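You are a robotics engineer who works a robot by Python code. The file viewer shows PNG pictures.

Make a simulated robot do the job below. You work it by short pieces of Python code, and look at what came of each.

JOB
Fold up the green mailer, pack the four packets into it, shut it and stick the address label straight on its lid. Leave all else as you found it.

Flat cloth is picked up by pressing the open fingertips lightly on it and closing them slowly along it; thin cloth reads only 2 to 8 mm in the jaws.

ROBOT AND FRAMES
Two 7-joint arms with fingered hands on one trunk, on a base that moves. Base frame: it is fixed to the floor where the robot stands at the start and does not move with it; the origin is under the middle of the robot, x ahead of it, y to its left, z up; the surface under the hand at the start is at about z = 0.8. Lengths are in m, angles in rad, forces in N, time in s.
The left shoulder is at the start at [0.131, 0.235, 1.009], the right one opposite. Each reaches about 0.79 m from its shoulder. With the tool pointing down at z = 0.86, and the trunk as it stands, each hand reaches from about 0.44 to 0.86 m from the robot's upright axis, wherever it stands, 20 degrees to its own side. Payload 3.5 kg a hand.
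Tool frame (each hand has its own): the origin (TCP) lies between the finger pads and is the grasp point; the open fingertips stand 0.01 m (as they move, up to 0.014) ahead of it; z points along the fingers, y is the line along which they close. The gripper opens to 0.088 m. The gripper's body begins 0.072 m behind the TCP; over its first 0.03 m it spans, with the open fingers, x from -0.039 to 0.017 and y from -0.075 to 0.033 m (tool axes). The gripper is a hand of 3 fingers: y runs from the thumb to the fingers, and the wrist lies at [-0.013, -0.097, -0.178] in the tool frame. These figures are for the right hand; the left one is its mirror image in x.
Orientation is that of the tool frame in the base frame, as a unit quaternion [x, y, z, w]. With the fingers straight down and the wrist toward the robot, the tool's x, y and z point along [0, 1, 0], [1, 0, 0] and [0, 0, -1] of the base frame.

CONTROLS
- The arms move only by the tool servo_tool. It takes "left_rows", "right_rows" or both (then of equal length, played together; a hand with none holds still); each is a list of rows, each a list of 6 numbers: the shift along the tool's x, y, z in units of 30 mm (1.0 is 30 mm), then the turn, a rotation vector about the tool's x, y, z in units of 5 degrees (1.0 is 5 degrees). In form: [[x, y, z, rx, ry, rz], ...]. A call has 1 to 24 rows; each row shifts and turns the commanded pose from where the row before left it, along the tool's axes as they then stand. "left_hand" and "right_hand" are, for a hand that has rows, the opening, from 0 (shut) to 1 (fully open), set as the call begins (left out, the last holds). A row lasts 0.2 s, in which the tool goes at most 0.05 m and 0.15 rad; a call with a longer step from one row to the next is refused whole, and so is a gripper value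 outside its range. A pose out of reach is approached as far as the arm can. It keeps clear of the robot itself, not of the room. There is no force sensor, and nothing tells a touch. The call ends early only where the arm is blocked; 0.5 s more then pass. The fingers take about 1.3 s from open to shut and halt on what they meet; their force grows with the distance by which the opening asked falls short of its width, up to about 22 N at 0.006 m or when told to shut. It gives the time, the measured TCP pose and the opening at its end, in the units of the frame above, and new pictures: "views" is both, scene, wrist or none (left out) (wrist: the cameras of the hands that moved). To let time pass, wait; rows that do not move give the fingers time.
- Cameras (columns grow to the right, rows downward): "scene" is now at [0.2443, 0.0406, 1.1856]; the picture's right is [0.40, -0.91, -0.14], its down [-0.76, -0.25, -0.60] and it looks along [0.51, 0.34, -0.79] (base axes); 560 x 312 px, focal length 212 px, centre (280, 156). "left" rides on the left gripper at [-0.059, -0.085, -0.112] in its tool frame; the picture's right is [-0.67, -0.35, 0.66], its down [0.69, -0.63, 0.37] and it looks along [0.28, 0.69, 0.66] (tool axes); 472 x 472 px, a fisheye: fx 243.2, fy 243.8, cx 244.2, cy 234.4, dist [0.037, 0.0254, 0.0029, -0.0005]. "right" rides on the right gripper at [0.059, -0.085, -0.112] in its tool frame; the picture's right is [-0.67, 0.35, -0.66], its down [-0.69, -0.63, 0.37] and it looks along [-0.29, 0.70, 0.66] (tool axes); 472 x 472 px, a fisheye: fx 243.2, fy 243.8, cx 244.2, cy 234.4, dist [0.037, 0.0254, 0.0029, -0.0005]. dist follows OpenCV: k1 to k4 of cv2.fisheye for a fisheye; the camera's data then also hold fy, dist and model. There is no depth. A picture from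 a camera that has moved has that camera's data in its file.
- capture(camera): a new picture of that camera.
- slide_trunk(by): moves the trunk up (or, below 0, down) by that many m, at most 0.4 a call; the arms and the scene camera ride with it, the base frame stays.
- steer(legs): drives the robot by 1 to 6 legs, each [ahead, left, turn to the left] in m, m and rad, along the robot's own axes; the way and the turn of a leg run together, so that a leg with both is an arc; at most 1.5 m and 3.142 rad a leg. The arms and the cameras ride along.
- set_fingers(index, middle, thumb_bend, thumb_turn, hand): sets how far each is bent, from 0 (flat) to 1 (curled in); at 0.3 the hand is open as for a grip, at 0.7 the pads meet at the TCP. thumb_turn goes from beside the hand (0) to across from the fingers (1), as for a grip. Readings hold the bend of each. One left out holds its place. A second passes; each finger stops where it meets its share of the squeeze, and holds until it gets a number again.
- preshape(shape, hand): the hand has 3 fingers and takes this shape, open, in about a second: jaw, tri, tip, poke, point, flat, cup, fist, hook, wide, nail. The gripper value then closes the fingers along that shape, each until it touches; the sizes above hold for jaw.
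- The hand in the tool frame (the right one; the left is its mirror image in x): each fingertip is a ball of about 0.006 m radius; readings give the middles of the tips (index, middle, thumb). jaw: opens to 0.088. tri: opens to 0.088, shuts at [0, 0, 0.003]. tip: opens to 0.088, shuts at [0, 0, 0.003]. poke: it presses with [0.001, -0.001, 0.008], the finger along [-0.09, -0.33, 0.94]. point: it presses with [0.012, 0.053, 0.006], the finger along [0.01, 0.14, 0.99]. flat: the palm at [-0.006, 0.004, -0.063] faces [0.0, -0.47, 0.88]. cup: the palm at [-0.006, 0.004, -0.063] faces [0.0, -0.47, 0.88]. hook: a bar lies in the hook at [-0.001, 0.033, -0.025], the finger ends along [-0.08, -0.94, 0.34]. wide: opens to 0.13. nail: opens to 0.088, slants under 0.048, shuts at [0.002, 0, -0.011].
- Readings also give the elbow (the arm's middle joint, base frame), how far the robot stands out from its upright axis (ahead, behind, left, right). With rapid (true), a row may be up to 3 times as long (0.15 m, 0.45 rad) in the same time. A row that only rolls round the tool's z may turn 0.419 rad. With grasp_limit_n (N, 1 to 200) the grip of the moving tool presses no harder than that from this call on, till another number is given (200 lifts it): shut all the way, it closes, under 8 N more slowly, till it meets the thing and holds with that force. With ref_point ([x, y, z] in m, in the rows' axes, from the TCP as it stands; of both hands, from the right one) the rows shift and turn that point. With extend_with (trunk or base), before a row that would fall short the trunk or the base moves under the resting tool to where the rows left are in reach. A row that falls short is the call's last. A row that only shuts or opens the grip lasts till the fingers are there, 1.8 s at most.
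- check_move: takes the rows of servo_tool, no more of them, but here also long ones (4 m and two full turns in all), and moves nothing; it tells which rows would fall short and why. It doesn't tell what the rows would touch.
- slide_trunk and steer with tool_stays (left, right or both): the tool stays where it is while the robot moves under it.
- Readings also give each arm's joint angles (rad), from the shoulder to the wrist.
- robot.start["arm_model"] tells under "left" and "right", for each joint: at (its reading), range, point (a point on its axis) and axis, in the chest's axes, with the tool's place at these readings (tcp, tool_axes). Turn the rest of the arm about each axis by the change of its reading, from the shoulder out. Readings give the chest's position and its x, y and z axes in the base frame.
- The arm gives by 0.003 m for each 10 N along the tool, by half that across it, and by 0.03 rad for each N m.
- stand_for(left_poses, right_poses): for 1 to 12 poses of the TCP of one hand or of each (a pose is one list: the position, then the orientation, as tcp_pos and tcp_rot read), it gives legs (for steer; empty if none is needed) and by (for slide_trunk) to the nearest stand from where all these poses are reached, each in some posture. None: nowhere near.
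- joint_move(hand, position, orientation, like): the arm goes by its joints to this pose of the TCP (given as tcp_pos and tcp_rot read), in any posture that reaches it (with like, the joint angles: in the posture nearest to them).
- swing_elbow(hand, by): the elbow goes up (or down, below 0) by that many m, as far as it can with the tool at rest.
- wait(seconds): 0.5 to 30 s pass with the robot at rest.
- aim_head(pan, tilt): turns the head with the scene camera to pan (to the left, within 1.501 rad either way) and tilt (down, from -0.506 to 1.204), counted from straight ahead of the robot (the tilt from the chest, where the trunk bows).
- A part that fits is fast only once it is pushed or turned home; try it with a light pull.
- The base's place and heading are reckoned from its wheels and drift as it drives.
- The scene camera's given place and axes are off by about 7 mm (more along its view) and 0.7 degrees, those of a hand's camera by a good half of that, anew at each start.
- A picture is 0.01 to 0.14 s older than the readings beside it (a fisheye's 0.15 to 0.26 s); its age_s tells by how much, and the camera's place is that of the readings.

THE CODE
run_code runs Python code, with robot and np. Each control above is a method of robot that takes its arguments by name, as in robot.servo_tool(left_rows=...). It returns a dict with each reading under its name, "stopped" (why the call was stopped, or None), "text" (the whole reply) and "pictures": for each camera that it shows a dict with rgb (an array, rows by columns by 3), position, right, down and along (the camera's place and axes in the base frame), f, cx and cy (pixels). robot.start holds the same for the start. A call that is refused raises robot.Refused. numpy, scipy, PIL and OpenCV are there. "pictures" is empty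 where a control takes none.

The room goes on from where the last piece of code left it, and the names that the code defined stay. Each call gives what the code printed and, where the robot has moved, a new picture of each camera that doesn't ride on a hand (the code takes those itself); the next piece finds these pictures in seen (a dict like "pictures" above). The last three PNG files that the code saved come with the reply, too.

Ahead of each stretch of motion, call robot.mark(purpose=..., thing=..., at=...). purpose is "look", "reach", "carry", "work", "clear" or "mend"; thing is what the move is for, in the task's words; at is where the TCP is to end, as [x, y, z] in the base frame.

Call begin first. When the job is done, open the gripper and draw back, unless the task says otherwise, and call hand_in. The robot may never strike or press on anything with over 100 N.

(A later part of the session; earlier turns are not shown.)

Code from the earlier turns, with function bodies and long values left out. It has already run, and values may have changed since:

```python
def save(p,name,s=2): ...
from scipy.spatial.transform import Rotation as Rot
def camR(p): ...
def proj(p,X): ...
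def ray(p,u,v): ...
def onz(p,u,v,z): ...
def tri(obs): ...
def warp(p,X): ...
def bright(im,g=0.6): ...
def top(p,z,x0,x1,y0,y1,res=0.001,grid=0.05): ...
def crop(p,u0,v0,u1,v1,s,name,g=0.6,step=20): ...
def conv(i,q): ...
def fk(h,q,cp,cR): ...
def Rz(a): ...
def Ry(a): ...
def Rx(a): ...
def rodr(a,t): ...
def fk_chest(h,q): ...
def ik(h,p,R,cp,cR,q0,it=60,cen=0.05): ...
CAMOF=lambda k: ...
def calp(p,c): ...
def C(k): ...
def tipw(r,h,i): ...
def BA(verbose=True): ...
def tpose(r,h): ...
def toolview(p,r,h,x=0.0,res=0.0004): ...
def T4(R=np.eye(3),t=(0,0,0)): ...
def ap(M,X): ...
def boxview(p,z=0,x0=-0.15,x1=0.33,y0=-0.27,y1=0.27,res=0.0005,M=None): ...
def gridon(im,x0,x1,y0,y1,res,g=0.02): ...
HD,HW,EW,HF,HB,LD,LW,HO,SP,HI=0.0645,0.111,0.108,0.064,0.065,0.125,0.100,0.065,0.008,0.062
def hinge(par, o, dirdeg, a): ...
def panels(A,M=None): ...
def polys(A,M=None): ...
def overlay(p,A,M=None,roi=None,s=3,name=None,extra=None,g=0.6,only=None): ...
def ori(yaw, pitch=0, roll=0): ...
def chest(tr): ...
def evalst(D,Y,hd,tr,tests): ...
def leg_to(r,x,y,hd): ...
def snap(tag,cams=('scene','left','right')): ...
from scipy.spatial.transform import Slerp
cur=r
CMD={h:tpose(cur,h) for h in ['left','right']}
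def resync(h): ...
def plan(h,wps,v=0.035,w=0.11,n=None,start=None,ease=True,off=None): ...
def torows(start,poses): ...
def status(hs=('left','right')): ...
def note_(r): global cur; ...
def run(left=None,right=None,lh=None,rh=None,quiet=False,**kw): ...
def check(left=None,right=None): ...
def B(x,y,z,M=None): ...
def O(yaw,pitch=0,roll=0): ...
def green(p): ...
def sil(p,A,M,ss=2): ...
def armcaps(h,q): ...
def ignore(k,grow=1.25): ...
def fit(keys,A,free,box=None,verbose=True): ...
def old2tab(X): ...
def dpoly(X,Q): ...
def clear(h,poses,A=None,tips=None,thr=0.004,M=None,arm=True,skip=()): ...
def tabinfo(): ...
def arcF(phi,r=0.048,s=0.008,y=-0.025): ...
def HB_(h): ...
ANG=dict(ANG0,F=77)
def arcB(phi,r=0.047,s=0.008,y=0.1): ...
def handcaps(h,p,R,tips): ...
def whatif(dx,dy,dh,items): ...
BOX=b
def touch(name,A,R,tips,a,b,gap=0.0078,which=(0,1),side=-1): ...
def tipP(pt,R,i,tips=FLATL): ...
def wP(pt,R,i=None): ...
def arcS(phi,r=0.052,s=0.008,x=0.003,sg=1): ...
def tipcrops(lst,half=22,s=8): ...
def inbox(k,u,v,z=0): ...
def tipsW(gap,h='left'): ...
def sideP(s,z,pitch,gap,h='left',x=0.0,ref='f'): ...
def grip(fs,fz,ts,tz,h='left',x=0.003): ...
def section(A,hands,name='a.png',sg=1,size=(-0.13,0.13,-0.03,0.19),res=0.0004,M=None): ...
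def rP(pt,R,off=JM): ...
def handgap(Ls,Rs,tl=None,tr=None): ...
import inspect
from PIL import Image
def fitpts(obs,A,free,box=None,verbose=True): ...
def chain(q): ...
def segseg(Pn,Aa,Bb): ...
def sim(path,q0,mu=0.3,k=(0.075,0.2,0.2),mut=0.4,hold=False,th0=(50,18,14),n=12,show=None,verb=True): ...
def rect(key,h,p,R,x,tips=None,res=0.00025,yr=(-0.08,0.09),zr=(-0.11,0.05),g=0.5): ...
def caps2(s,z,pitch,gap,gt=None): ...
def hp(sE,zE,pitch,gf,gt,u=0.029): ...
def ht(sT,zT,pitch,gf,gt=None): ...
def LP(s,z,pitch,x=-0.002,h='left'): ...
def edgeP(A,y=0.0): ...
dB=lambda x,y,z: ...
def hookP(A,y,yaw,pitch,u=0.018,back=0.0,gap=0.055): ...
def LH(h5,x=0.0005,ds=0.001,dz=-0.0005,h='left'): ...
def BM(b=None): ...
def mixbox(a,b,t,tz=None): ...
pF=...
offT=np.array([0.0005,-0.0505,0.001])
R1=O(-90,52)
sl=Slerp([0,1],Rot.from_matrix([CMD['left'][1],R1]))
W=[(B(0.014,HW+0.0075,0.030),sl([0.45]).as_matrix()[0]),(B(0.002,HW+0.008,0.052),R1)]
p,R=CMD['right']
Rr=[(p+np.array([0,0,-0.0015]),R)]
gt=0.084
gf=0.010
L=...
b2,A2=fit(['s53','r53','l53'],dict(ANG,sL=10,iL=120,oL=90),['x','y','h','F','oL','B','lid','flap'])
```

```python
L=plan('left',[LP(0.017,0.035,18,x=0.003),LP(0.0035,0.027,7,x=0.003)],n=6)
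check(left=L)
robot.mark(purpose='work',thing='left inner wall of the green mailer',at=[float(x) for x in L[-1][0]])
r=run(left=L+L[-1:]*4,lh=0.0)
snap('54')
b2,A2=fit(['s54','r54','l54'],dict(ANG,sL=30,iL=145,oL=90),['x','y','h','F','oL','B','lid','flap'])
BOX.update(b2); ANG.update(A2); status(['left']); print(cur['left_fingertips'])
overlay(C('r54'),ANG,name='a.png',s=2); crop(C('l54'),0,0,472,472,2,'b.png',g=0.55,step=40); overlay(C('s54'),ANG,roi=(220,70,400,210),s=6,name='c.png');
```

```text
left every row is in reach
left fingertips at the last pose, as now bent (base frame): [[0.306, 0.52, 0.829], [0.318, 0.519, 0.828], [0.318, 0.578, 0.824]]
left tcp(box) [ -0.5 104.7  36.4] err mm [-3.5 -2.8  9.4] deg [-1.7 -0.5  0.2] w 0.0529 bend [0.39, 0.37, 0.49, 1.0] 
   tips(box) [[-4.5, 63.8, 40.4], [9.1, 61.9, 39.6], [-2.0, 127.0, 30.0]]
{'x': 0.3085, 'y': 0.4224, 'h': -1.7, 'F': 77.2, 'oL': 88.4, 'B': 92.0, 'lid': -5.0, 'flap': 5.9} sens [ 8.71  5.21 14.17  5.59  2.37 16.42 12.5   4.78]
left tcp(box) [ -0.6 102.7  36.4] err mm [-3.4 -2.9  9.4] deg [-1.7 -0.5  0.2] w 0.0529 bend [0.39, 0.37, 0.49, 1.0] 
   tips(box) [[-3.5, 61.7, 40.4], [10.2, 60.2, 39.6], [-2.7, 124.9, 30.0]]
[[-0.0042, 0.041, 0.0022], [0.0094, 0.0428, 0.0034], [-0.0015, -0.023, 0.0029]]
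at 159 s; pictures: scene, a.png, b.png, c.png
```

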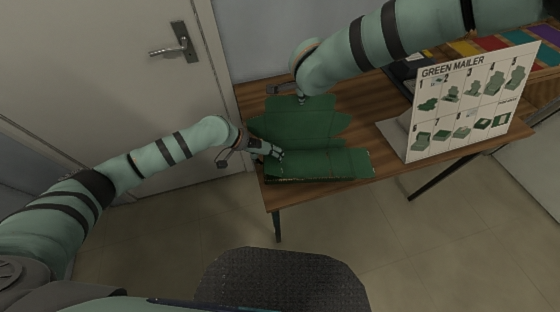

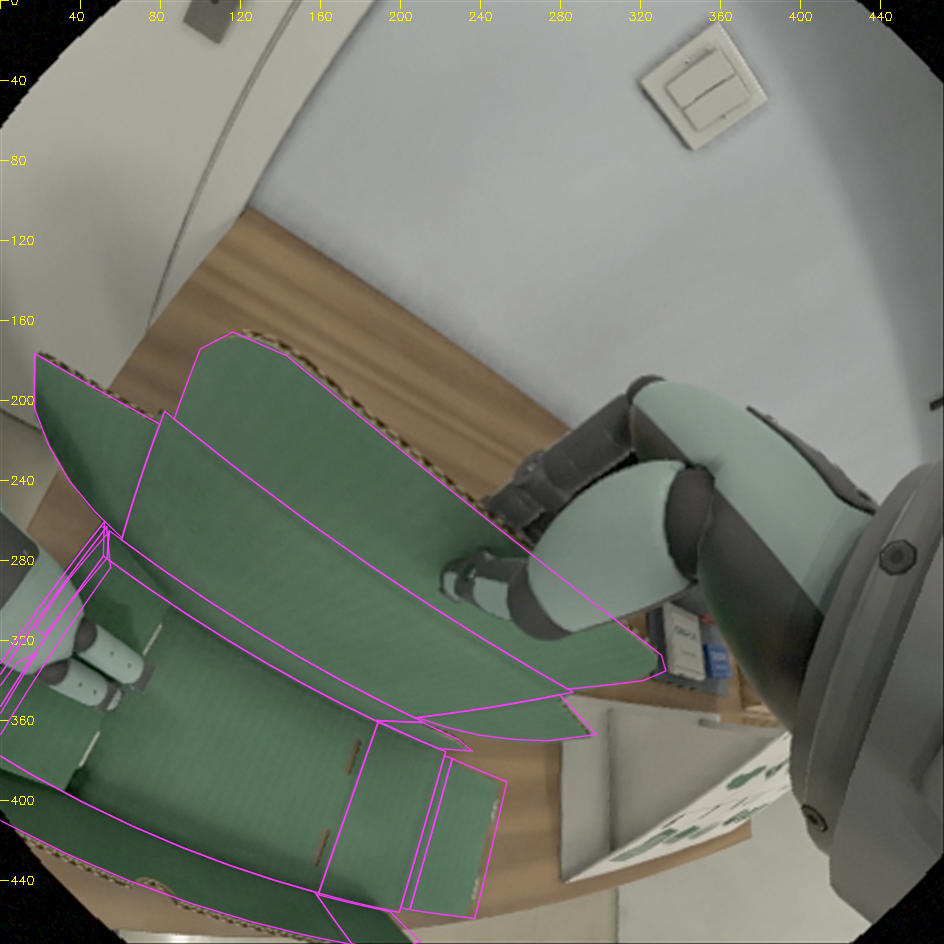

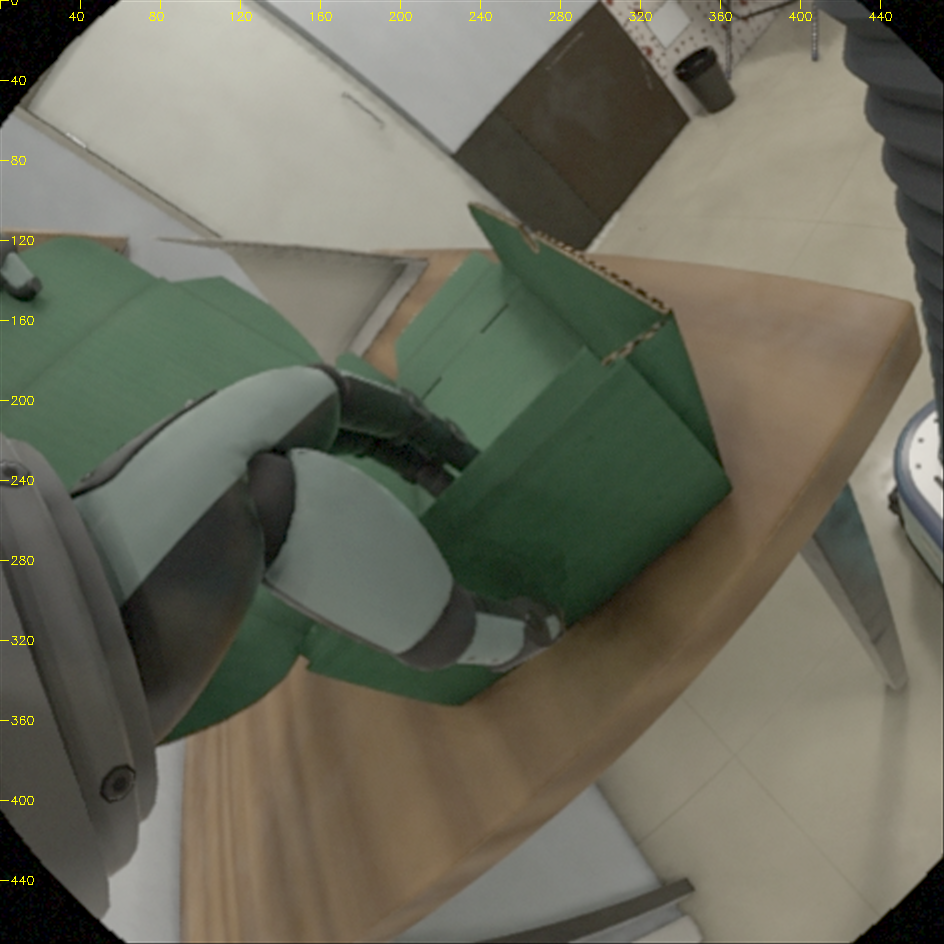

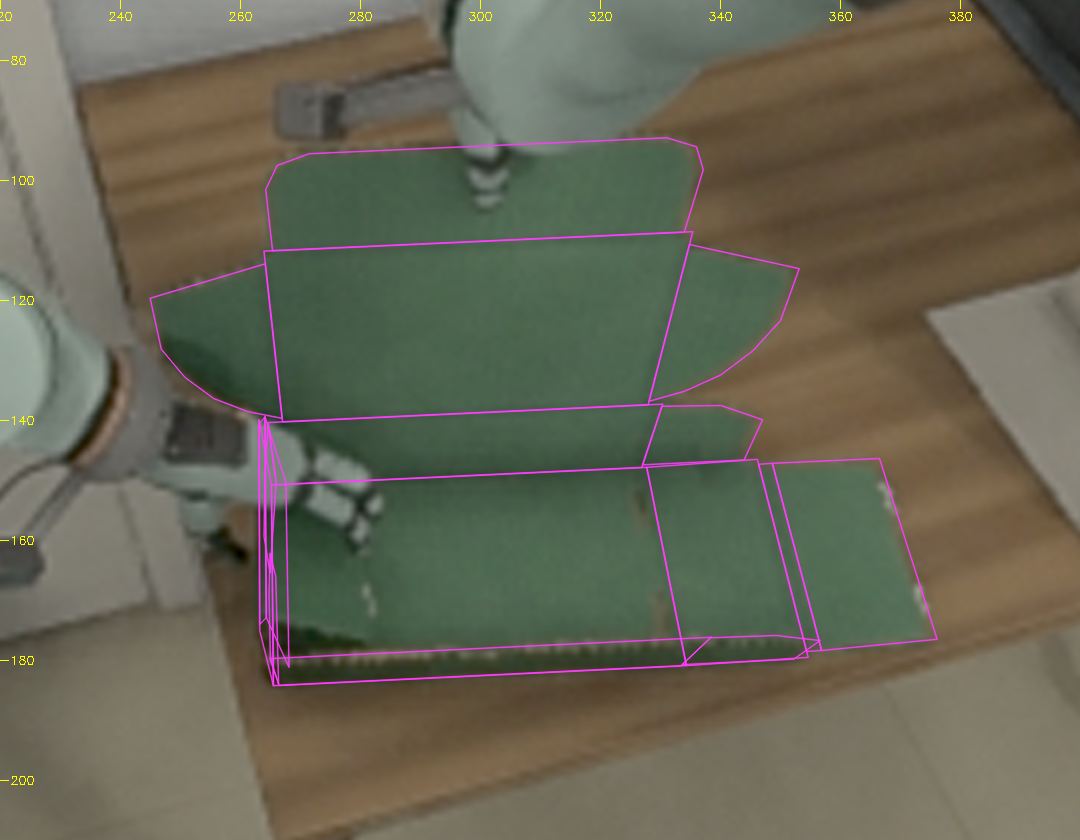

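```python
crop(C('l54'),270,130,370,230,10,'a.png',g=0.45,step=10)
crop(C('l54'),110,280,210,380,10,'b.png',g=0.45,step=10)
crop(C('r54'),10,230,130,350,8,'c.png',g=0.5,step=10)
F_,_=panels(dict(ANG,sL=0,iL=130),BM())
for a in (0,20,45,70):
    F_,_=panels(dict(ANG,sL=a,iL=130-a),BM()); print(a,[np.round(proj(C('l54'),ap(F_[n],ab)),1) for n,ab in [('sL',(0.008,0.061,-0.002)),('sL',(0.008,-0.061,-0.002)),('oL',(0.065,0.0645,-0.002)),('oL',(0.065,-0.0645,-0.002))]])
```

```text
0 [array([296.1, 177.9]), array([145., 332.]), array([312.6, 182.9]), array([153.9, 337.6])]
20 [array([293. , 174.8]), array([144.8, 328. ]), array([312.6, 182.9]), array([153.9, 337.6])]
45 [array([291.3, 173.1]), array([146.4, 323.9]), array([312.6, 182.9]), array([153.9, 337.6])]
70 [array([292.2, 174. ]), array([149.9, 321.5]), array([312.6, 182.9]), array([153.9, 337.6])]
at 159 s; pictures: a.png, b.png, c.png
```

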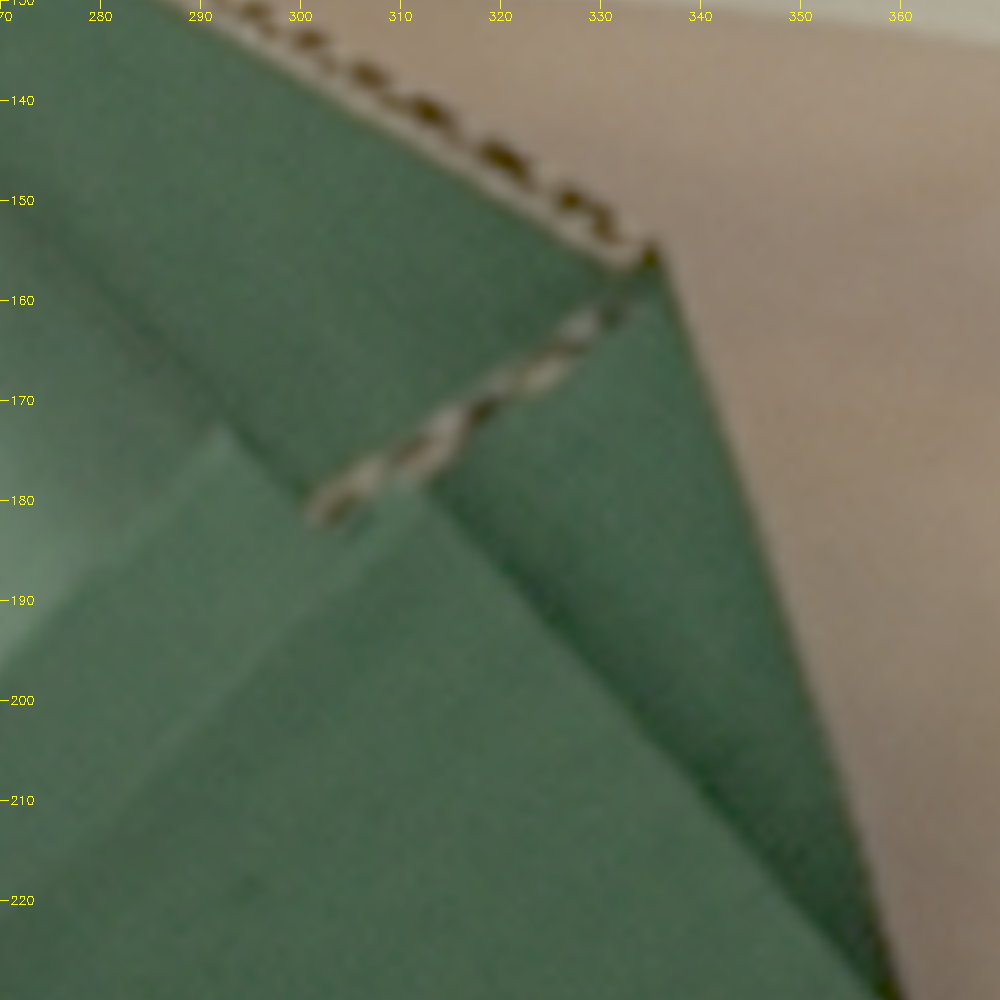

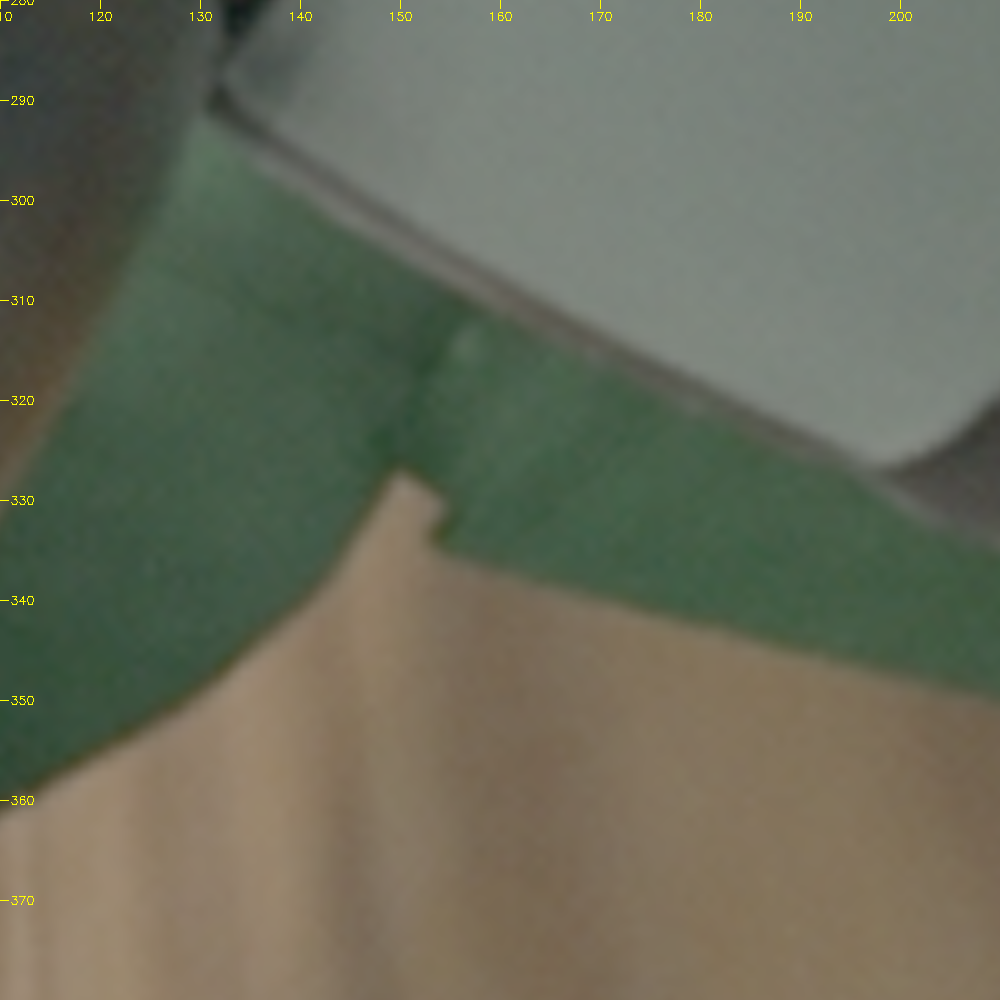

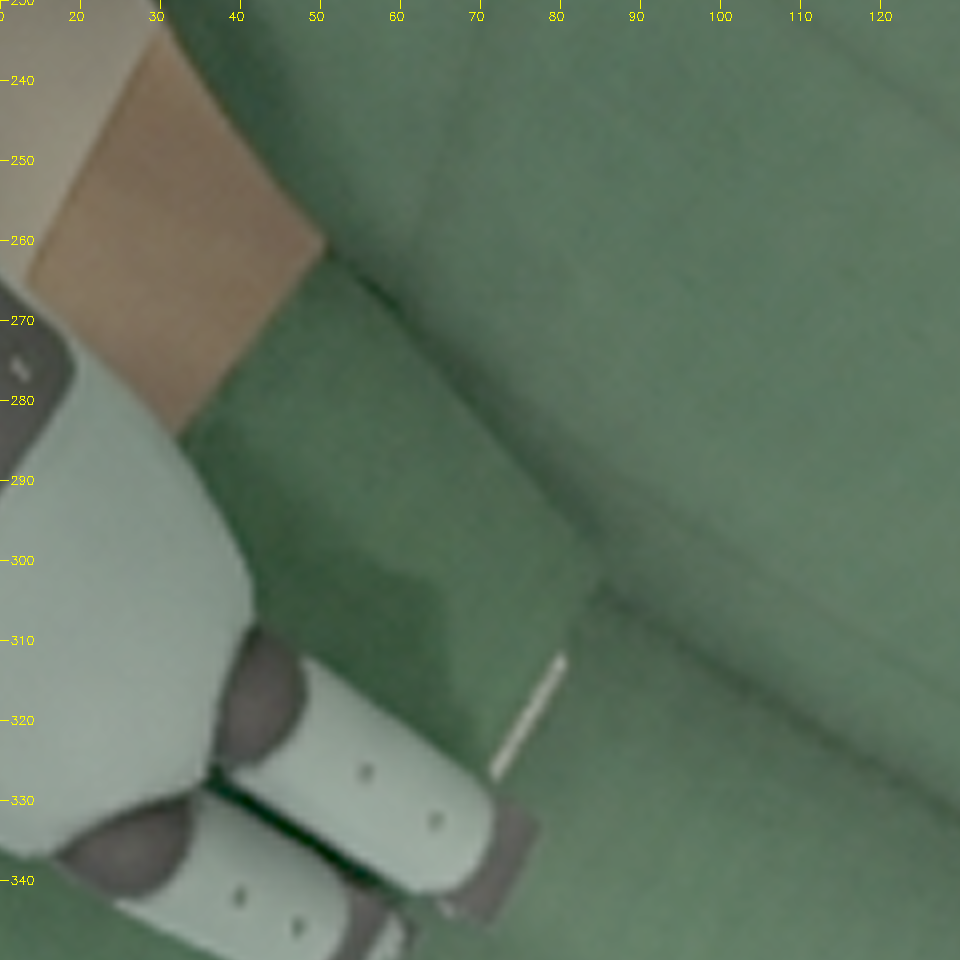

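```python
r=note_(robot.wait(seconds=2.5))
snap('55')
b2,A2=fit(['s55','r55','l55'],dict(ANG,sL=20,iL=110),['x','y','h','F','oL','B','lid','flap'])
status(['left']); print(cur['left_fingertips'])
a=crop(C('l54'),270,130,370,230,6,None,g=0.45,step=10); b=crop(C('l55'),270,130,370,230,6,None,g=0.45,step=10)
c=crop(C('r54'),10,280,110,380,6,None,g=0.5,step=10); d=crop(C('r55'),10,280,110,380,6,None,g=0.5,step=10)
Image.fromarray(np.vstack([np.hstack([a,b]),np.hstack([c,d])])).save('a.png')
```

```text
{'x': 0.3082, 'y': 0.4227, 'h': -1.7, 'F': 77.5, 'oL': 88.2, 'B': 91.2, 'lid': -3.8, 'flap': 5.2} sens [ 8.98  5.04 14.25  5.72  2.46 16.41 12.67  4.92]
left tcp(box) [ -0.9 103.3  35.5] err mm [-3.7 -2.3  8.5] deg [-1.6 -0.5  0.1] w 0.0489 bend [0.37, 0.36, 0.61, 1.0] 
   tips(box) [[-4.7, 60.5, 39.8], [9.1, 60.2, 40.6], [-1.3, 118.7, 31.2]]
[[-0.0051, 0.0428, 0.0021], [0.0087, 0.0436, 0.0015], [0.0, -0.0159, 0.0019]]
at 162 s; pictures: scene, a.png
```

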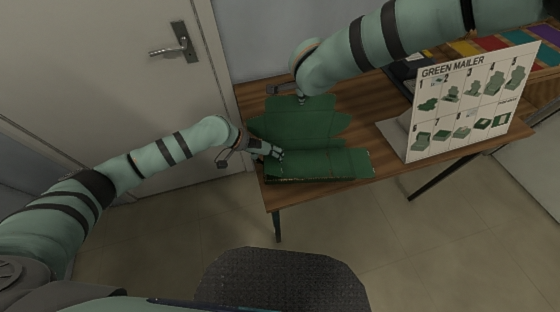

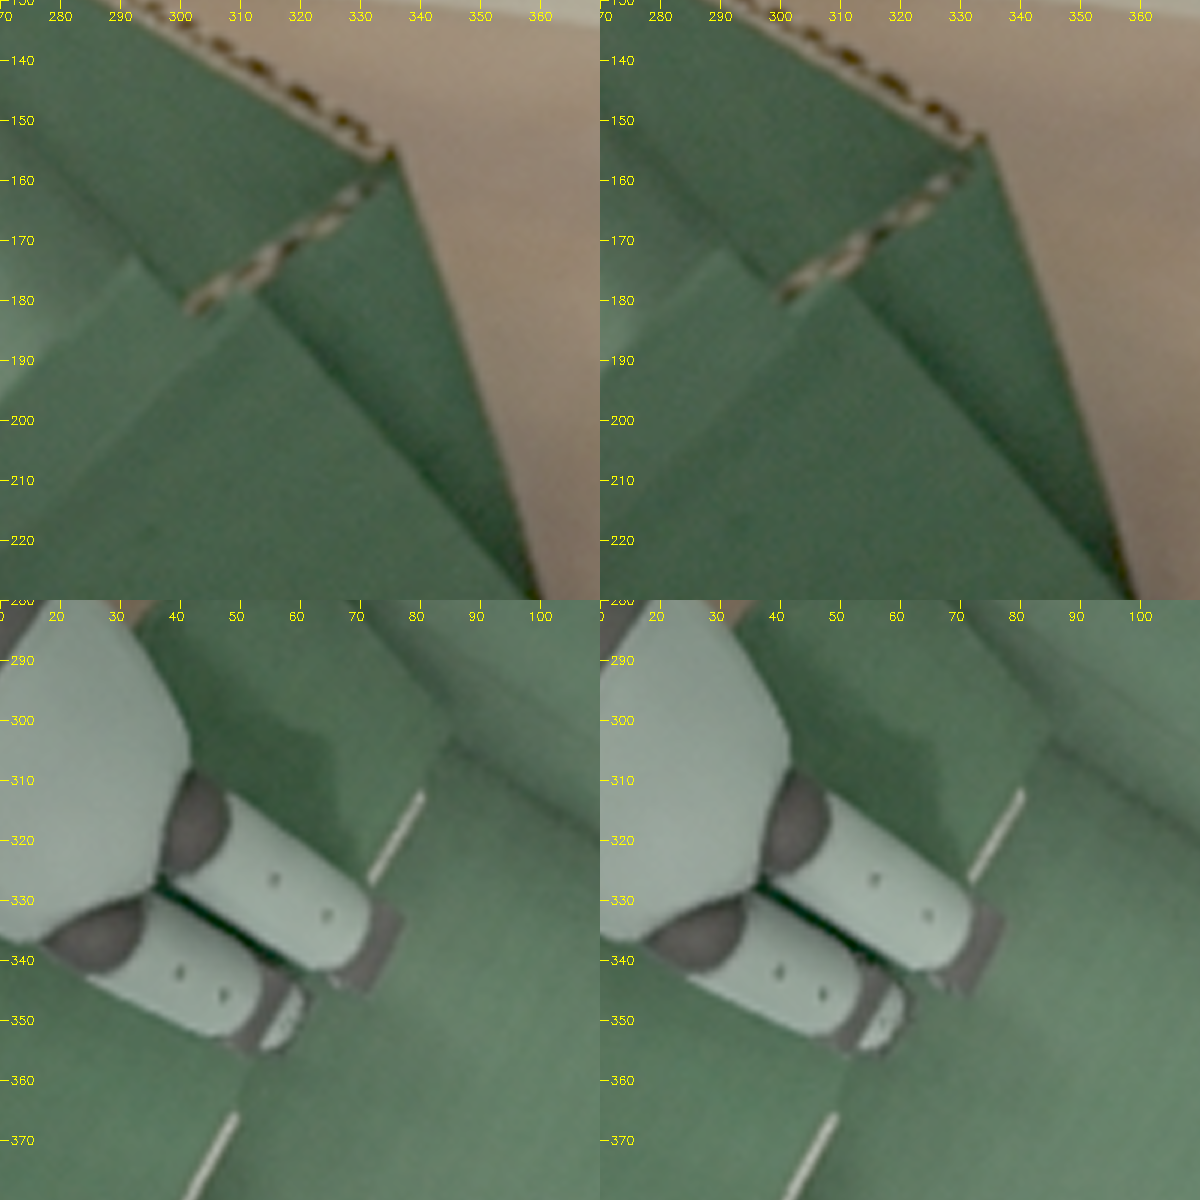

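```python
BOX.update(b2); ANG.update(A2)
L=plan('left',[LP(0.005,0.045,7,x=0.001)],n=3)
robot.mark(purpose='mend',thing='left inner wall of the green mailer',at=[float(x) for x in L[-1][0]])
r=run(left=L)
r=note_(robot.set_fingers(thumb_bend=0.15,hand='left')); status(['left']); print(cur['left_fingertips'])
snap('56')
b2,A2=fit(['s56','r56','l56'],dict(ANG,sL=45,iL=80),['x','y','h','F','oL','B','lid','flap'])
BOX.update(b2); ANG.update(A2); status(['left'])
overlay(C('r56'),ANG,name='a.png',s=2); crop(C('l56'),0,0,472,472,2,'b.png',g=0.55,step=40); section(ANG,[('left',*tpose(cur,'left'),cur['left_fingertips'])],name='c.png');
```

```text
left tcp(box) [ -4.2 105.4  46.1] err mm [-5.2 -0.6  1.1] deg [-0.1 -0.1 -0. ] w 0.0476 bend [0.41, 0.39, 0.61, 1.0] 
   tips(box) [[-8.9, 67.0, 46.7], [4.5, 65.9, 48.3], [-4.2, 120.9, 42.2]]
left tcp(box) [ -3.3 105.9  47. ] err mm [-4.3 -0.1  2. ] deg [-0.1 -0.1 -0. ] w 0.0824 bend [0.4, 0.39, 0.21, 1.0] 
   tips(box) [[-8.6, 67.6, 48.5], [5.3, 66.4, 49.2], [2.7, 164.7, 42.4]]
[[-0.0052, 0.0382, 0.0032], [0.0087, 0.0395, 0.0027], [0.006, -0.0589, -0.0027]]
{'x': 0.2994, 'y': 0.4313, 'h': -6.8, 'F': 76.3, 'oL': 88.0, 'B': 91.5, 'lid': -8.4, 'flap': 6.3} sens [ 8.02  5.43 14.24  5.    1.51 15.44 11.47  4.12]
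left tcp(box) [-3.  97.7 47. ] err mm [-4.3 -0.5  2. ] deg [-0.1 -0.1 -0. ] w 0.0824 bend [0.4, 0.39, 0.21, 1.0] 
   tips(box) [[-4.8, 59.1, 48.5], [9.2, 59.1, 49.2], [-2.2, 156.8, 42.4]]
at 165 s; pictures: scene, a.png, b.png, c.png
```

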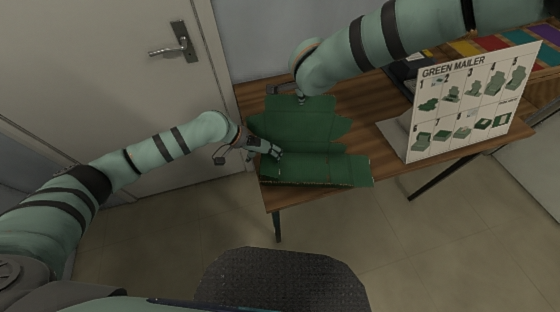

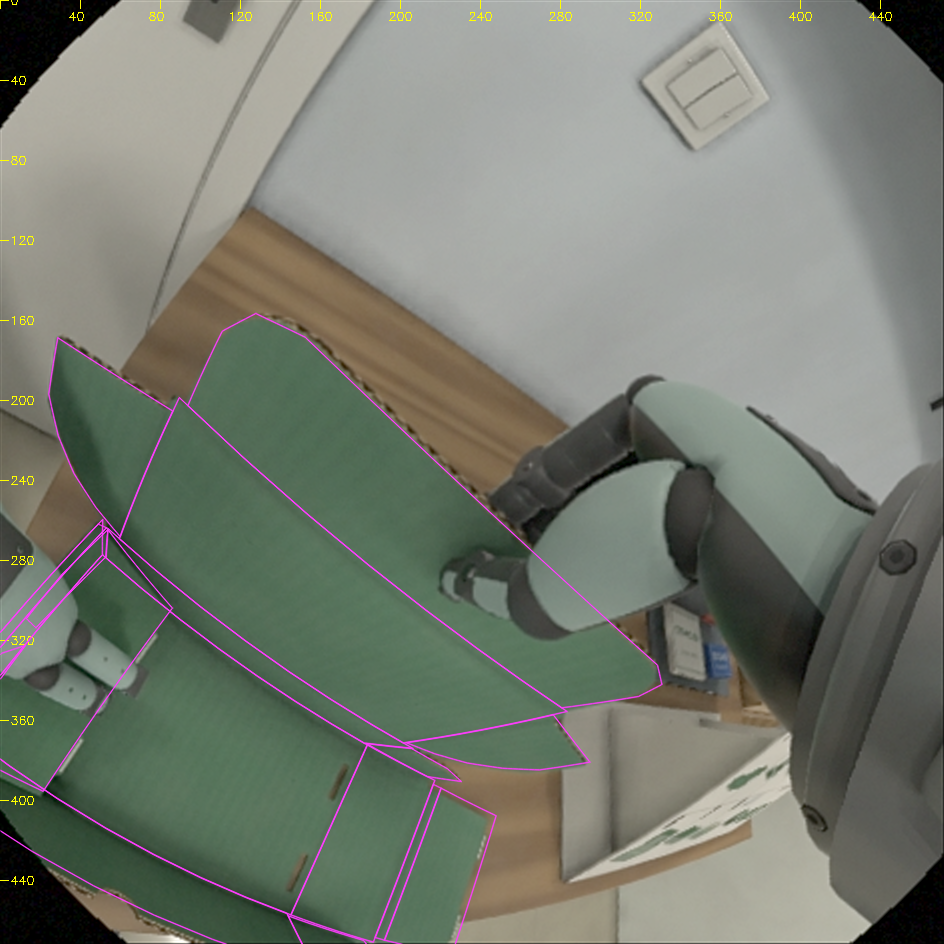

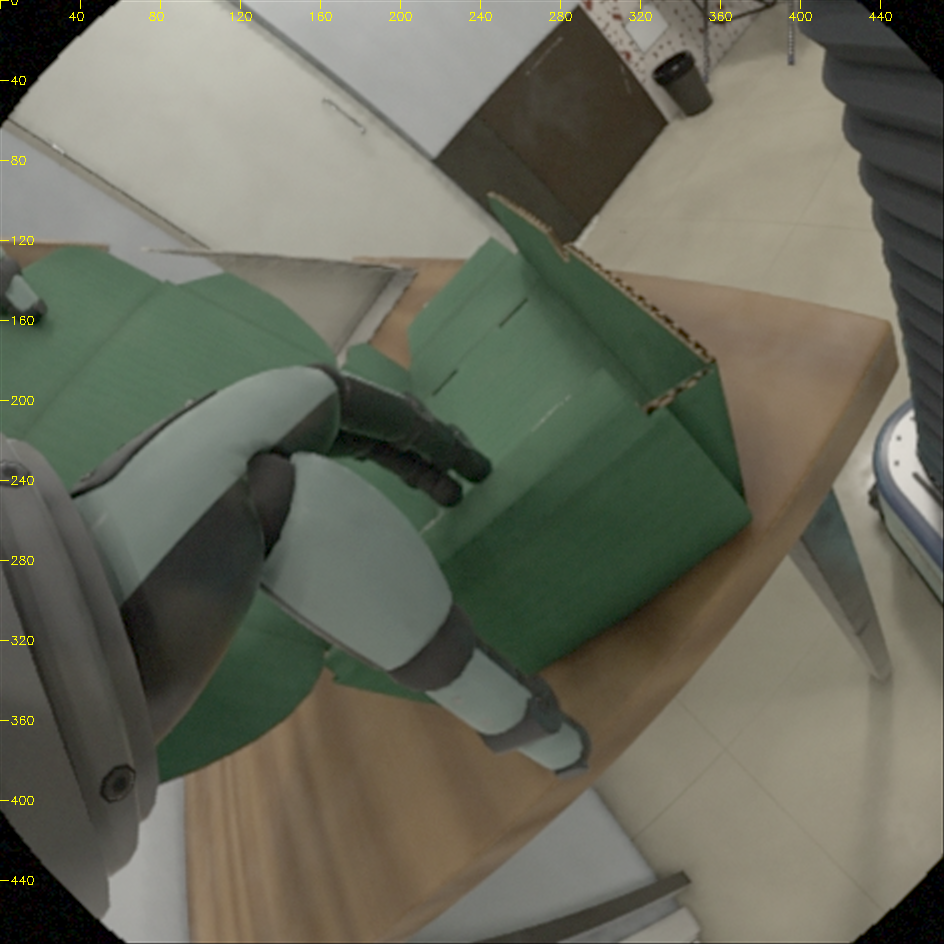

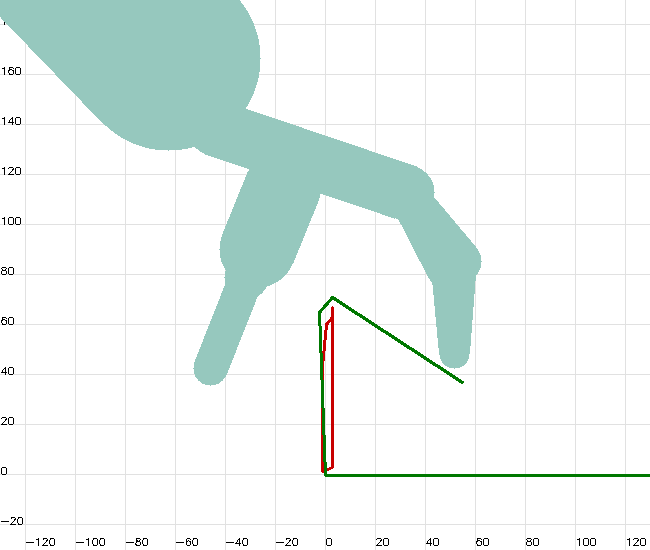

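```python
crop(C('l56'),260,150,380,270,8,'a.png',g=0.45,step=10)
obs=[('r56','iL',(0.065,-0.034),(73.5,324)),('r56','iL',(0.065,0.034),(35,379)),('l56','iL',(0.065,0.034,-0.002),(276,206)),('l56','iL',(0.062,0.059,-0.002),(300,185)),('l56','oL',(0.065,0.0645,-0.002),(333,205))]
b_,A_=fitpts(obs,ANG,['oL','sL','iL'])
overlay(C('l56'),A_,roi=(260,150,380,270),s=8,name='b.png',g=0.45,only=('oL','sL','iL','eFL','F'))
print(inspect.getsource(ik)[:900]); print(np.round(cur['left_joint angles'],2))
```

```text
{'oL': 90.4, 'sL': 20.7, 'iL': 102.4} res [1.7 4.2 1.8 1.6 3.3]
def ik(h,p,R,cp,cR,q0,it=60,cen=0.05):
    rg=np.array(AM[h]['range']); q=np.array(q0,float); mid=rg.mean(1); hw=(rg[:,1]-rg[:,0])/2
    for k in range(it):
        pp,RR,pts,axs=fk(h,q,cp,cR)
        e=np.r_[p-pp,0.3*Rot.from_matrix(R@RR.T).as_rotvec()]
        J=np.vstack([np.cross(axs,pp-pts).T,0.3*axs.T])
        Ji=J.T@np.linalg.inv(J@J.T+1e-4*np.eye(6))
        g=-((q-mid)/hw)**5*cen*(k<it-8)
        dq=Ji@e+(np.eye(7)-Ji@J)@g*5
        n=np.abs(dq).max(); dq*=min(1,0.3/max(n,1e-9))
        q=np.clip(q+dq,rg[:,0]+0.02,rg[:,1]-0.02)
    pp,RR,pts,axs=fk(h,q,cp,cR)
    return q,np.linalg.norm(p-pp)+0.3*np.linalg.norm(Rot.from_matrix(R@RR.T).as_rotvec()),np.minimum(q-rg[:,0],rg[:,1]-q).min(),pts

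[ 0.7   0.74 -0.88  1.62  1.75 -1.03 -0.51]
at 165 s; pictures: a.png, b.png
```

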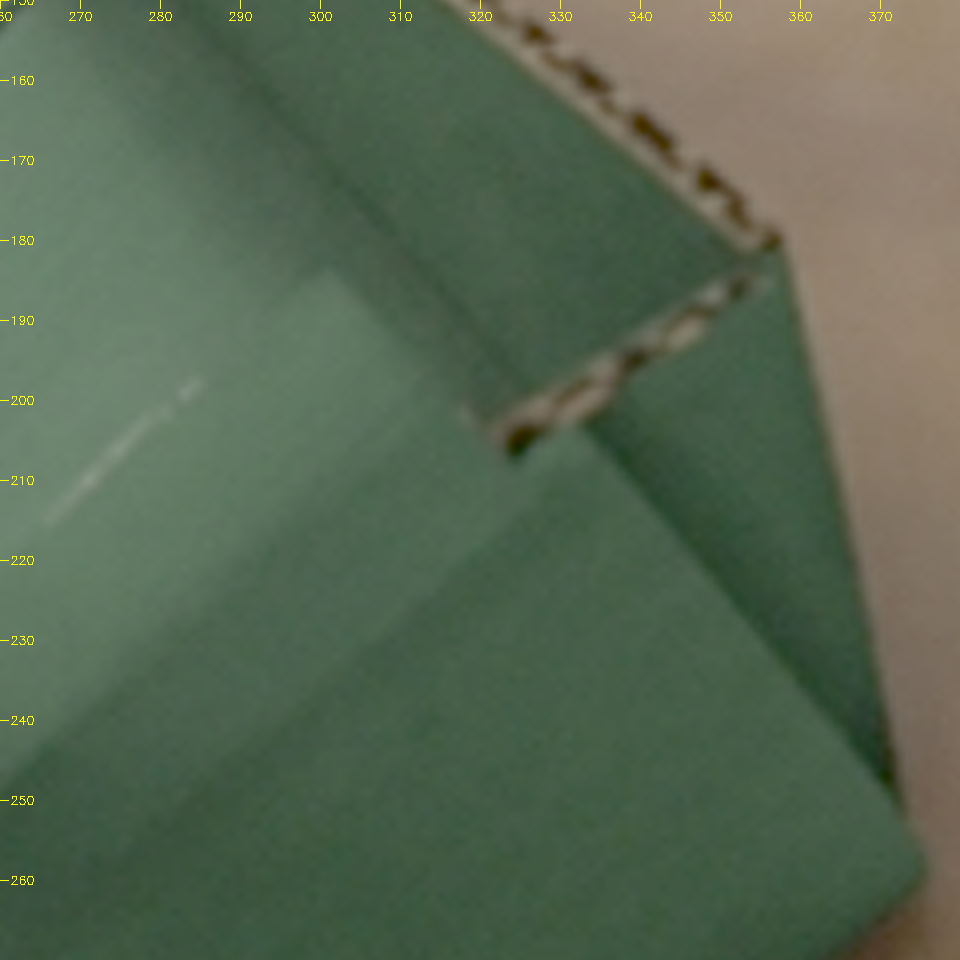

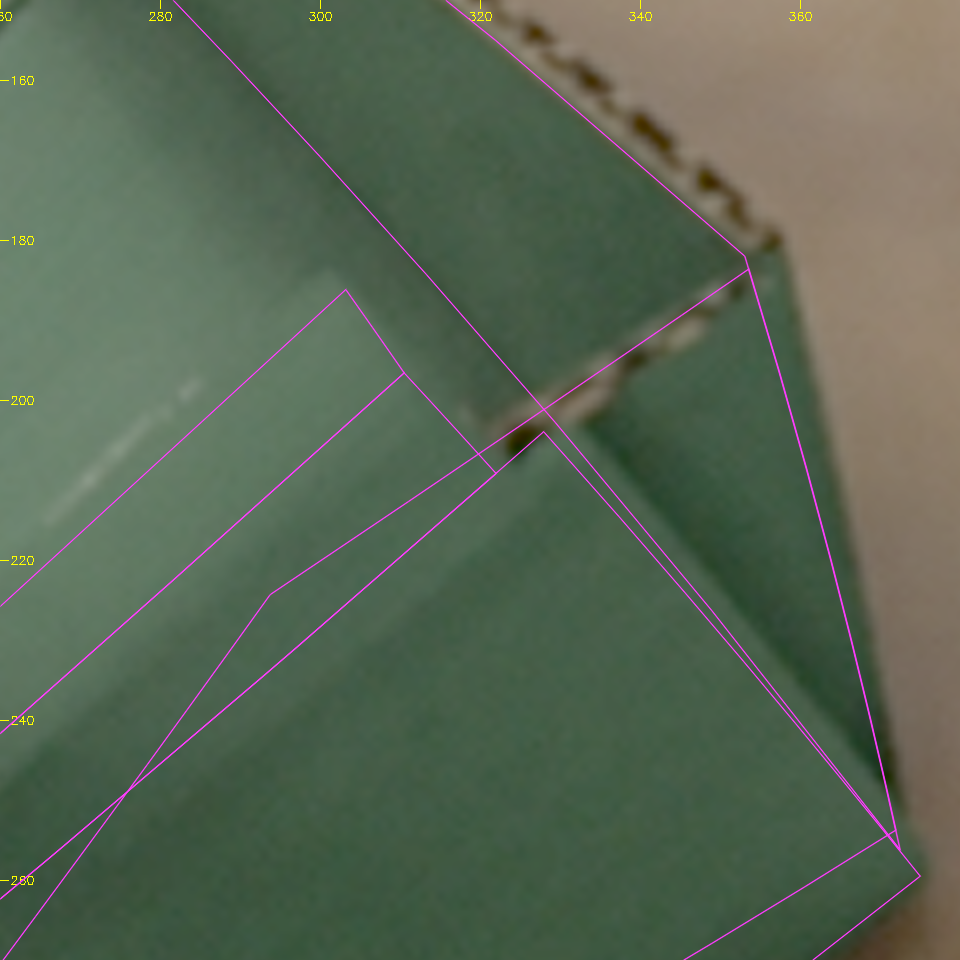

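```python
ANG.update(A_)
TLn=np.array(cur['left_fingertips']); offI=TLn[0].copy()
def KP(bx,s,z,yaw,pitch,roll): return (B(bx+0.0035,HW-s,z-0.001),O(yaw,pitch,roll))
W=[KP(-0.009,0.050,0.055,-68,4,4),KP(-0.015,0.048,0.058,-40,3,12),KP(-0.018,0.047,0.059,-10,7,20)]
L=plan('left',W,off=offI,v=0.02,w=0.12)
check(left=L); clear('left',L,ANG,thr=0.01,skip=('iL',)); handgap(L,[CMD['right']])
Mi=np.linalg.inv(BM())
for p,R in L[::2]+L[-1:]: print([np.round(ap(Mi,p+R@t)*1000).tolist() for t in TLn])
```

```text
left every row is in reach
left fingertips at the last pose, as now bent (base frame): [[0.289, 0.497, 0.861], [0.294, 0.509, 0.866], [0.2, 0.536, 0.859]]
left n 13 joint margin 0.45 ikerr 0.0000 {'F/tip2': (np.float64(7.9), 8), 'eFL/tip2': (np.float64(8.5), 8)}
hand gap (np.float64(0.124), 4, 'wrist', 'cam')
[[-1.0, 60.0, 48.0], [13.0, 60.0, 49.0], [-3.0, 158.0, 43.0]]
[[-5.0, 61.0, 53.0], [9.0, 64.0, 55.0], [-26.0, 156.0, 52.0]]
[[-8.0, 62.0, 56.0], [4.0, 68.0, 58.0], [-51.0, 150.0, 57.0]]
[[-11.0, 63.0, 57.0], [-0.0, 71.0, 60.0], [-72.0, 139.0, 60.0]]
[[-13.0, 63.0, 57.0], [-5.0, 74.0, 61.0], [-90.0, 124.0, 60.0]]
[[-14.0, 64.0, 58.0], [-9.0, 76.0, 63.0], [-103.0, 105.0, 58.0]]
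[[-15.0, 64.0, 58.0], [-11.0, 76.0, 63.0], [-108.0, 93.0, 56.0]]
[[-15.0, 64.0, 58.0], [-11.0, 76.0, 63.0], [-108.0, 93.0, 56.0]]
at 165 s; pictures: scene
```

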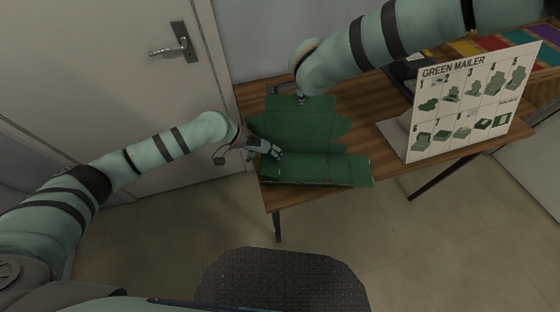

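```python
W=[KP(-0.009,0.050,0.055,-68,4,4),KP(-0.015,0.048,0.058,-40,3,12),KP(-0.018,0.047,0.058,-6,12,20)]
L=plan('left',W,off=offI,v=0.02,w=0.13)
robot.mark(purpose='mend',thing='front wall of the green mailer',at=[float(x) for x in L[-1][0]])
r=run(left=L+L[-1:]); print(cur['left_fingertips'])
snap('57')
b2,A2=fit(['s57','r57','l57'],dict(ANG,sL=20,iL=90),['x','y','h','F','oL','B','lid','flap'])
BOX.update(b2); ANG.update(A2); status(['left'])
overlay(C('r57'),ANG,name='a.png',s=2); overlay(C('l57'),ANG,name='b.png',s=2);
```

```text
left tcp(box) [-55.   74.1  54.5] err mm [-3.3 -0.4  0.2] deg [-0.2 -0.2 -0.2] w 0.0821 bend [0.41, 0.39, 0.23, 1.0] 
   tips(box) [[-17.9, 63.5, 57.4], [-15.3, 76.2, 62.8], [-110.8, 88.8, 46.6]]
[[-0.0052, 0.0382, 0.0032], [0.0087, 0.0395, 0.0027], [0.0055, -0.058, -0.0019]]
{'x': 0.2835, 'y': 0.443, 'h': -13.1, 'F': 80.4, 'oL': 84.7, 'B': 87.5, 'lid': -9.2, 'flap': 5.4} sens [ 6.73  4.86 13.29  1.02  2.15 15.19 11.31  3.48]
left tcp(box) [-44.7  59.8  54.5] err mm [-3.3 -0.7  0.2] deg [-0.2 -0.2 -0.2] w 0.0821 bend [0.41, 0.39, 0.23, 1.0] 
   tips(box) [[-6.6, 53.4, 57.4], [-5.5, 66.2, 62.8], [-101.8, 68.2, 46.6]]
at 168 s; pictures: scene, a.png, b.png
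```

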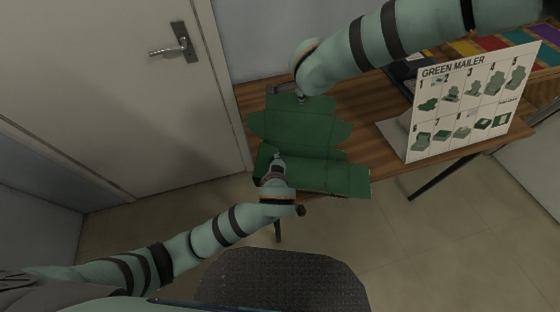

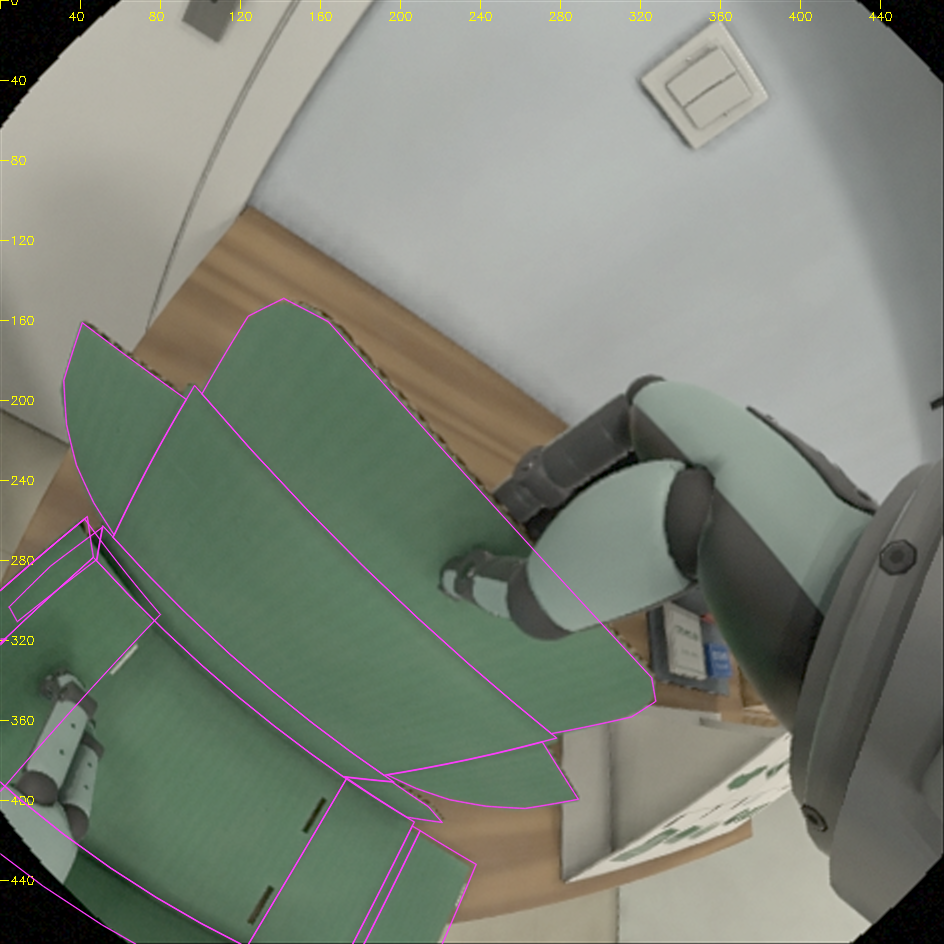

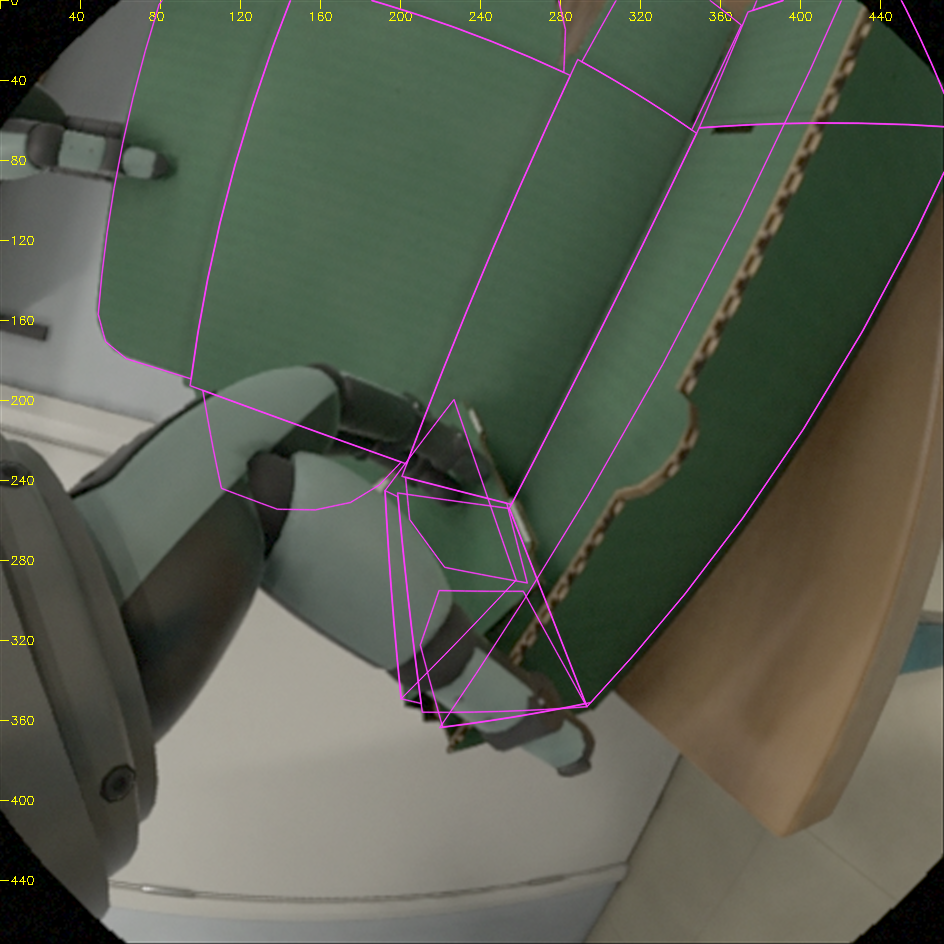

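```python
robot.mark(purpose='work',thing='front wall of the green mailer',at=[float(x) for x in CMD['left'][0]])
r=note_(robot.set_fingers(thumb_bend=0.49,hand='left')); print(cur['left_fingertips'])
r=note_(robot.wait(seconds=0.5))
snap('58')
b2,A2=fit(['s58','r58','l58'],dict(ANG,F=88),['x','y','h','F','oL','B','lid','flap'])
BOX.update(b2); ANG.update(A2); status(['left']); print(cur['left_fingertips'])
overlay(C('r58'),ANG,name='a.png',s=2); overlay(C('l58'),ANG,name='b.png',s=2); overlay(C('s58'),ANG,roi=(220,70,400,210),s=6,name='c.png');
```

```text
[[-0.0053, 0.0393, 0.0027], [0.01, 0.0403, 0.0032], [-0.0035, -0.0183, -0.0005]]
{'x': 0.2959, 'y': 0.4362, 'h': -11.2, 'F': 81.3, 'oL': 79.3, 'B': 88.4, 'lid': -5.7, 'flap': 6.4} sens [ 7.15  5.07 13.19  1.89  2.41 15.12 11.34  4.01]
left tcp(box) [-56.2  65.3  54.6] err mm [-3.3 -0.8  0.3] deg [-0.3 -0.2 -0.3] w 0.0547 bend [0.4, 0.39, 0.48, 1.0] 
   tips(box) [[-17.5, 57.2, 58.2], [-15.9, 71.7, 63.1], [-86.9, 69.2, 47.1]]
[[-0.0053, 0.0393, 0.0027], [0.01, 0.0403, 0.0032], [0.0002, -0.0318, 0.0013]]
at 170 s; pictures: scene, a.png, b.png, c.png
```

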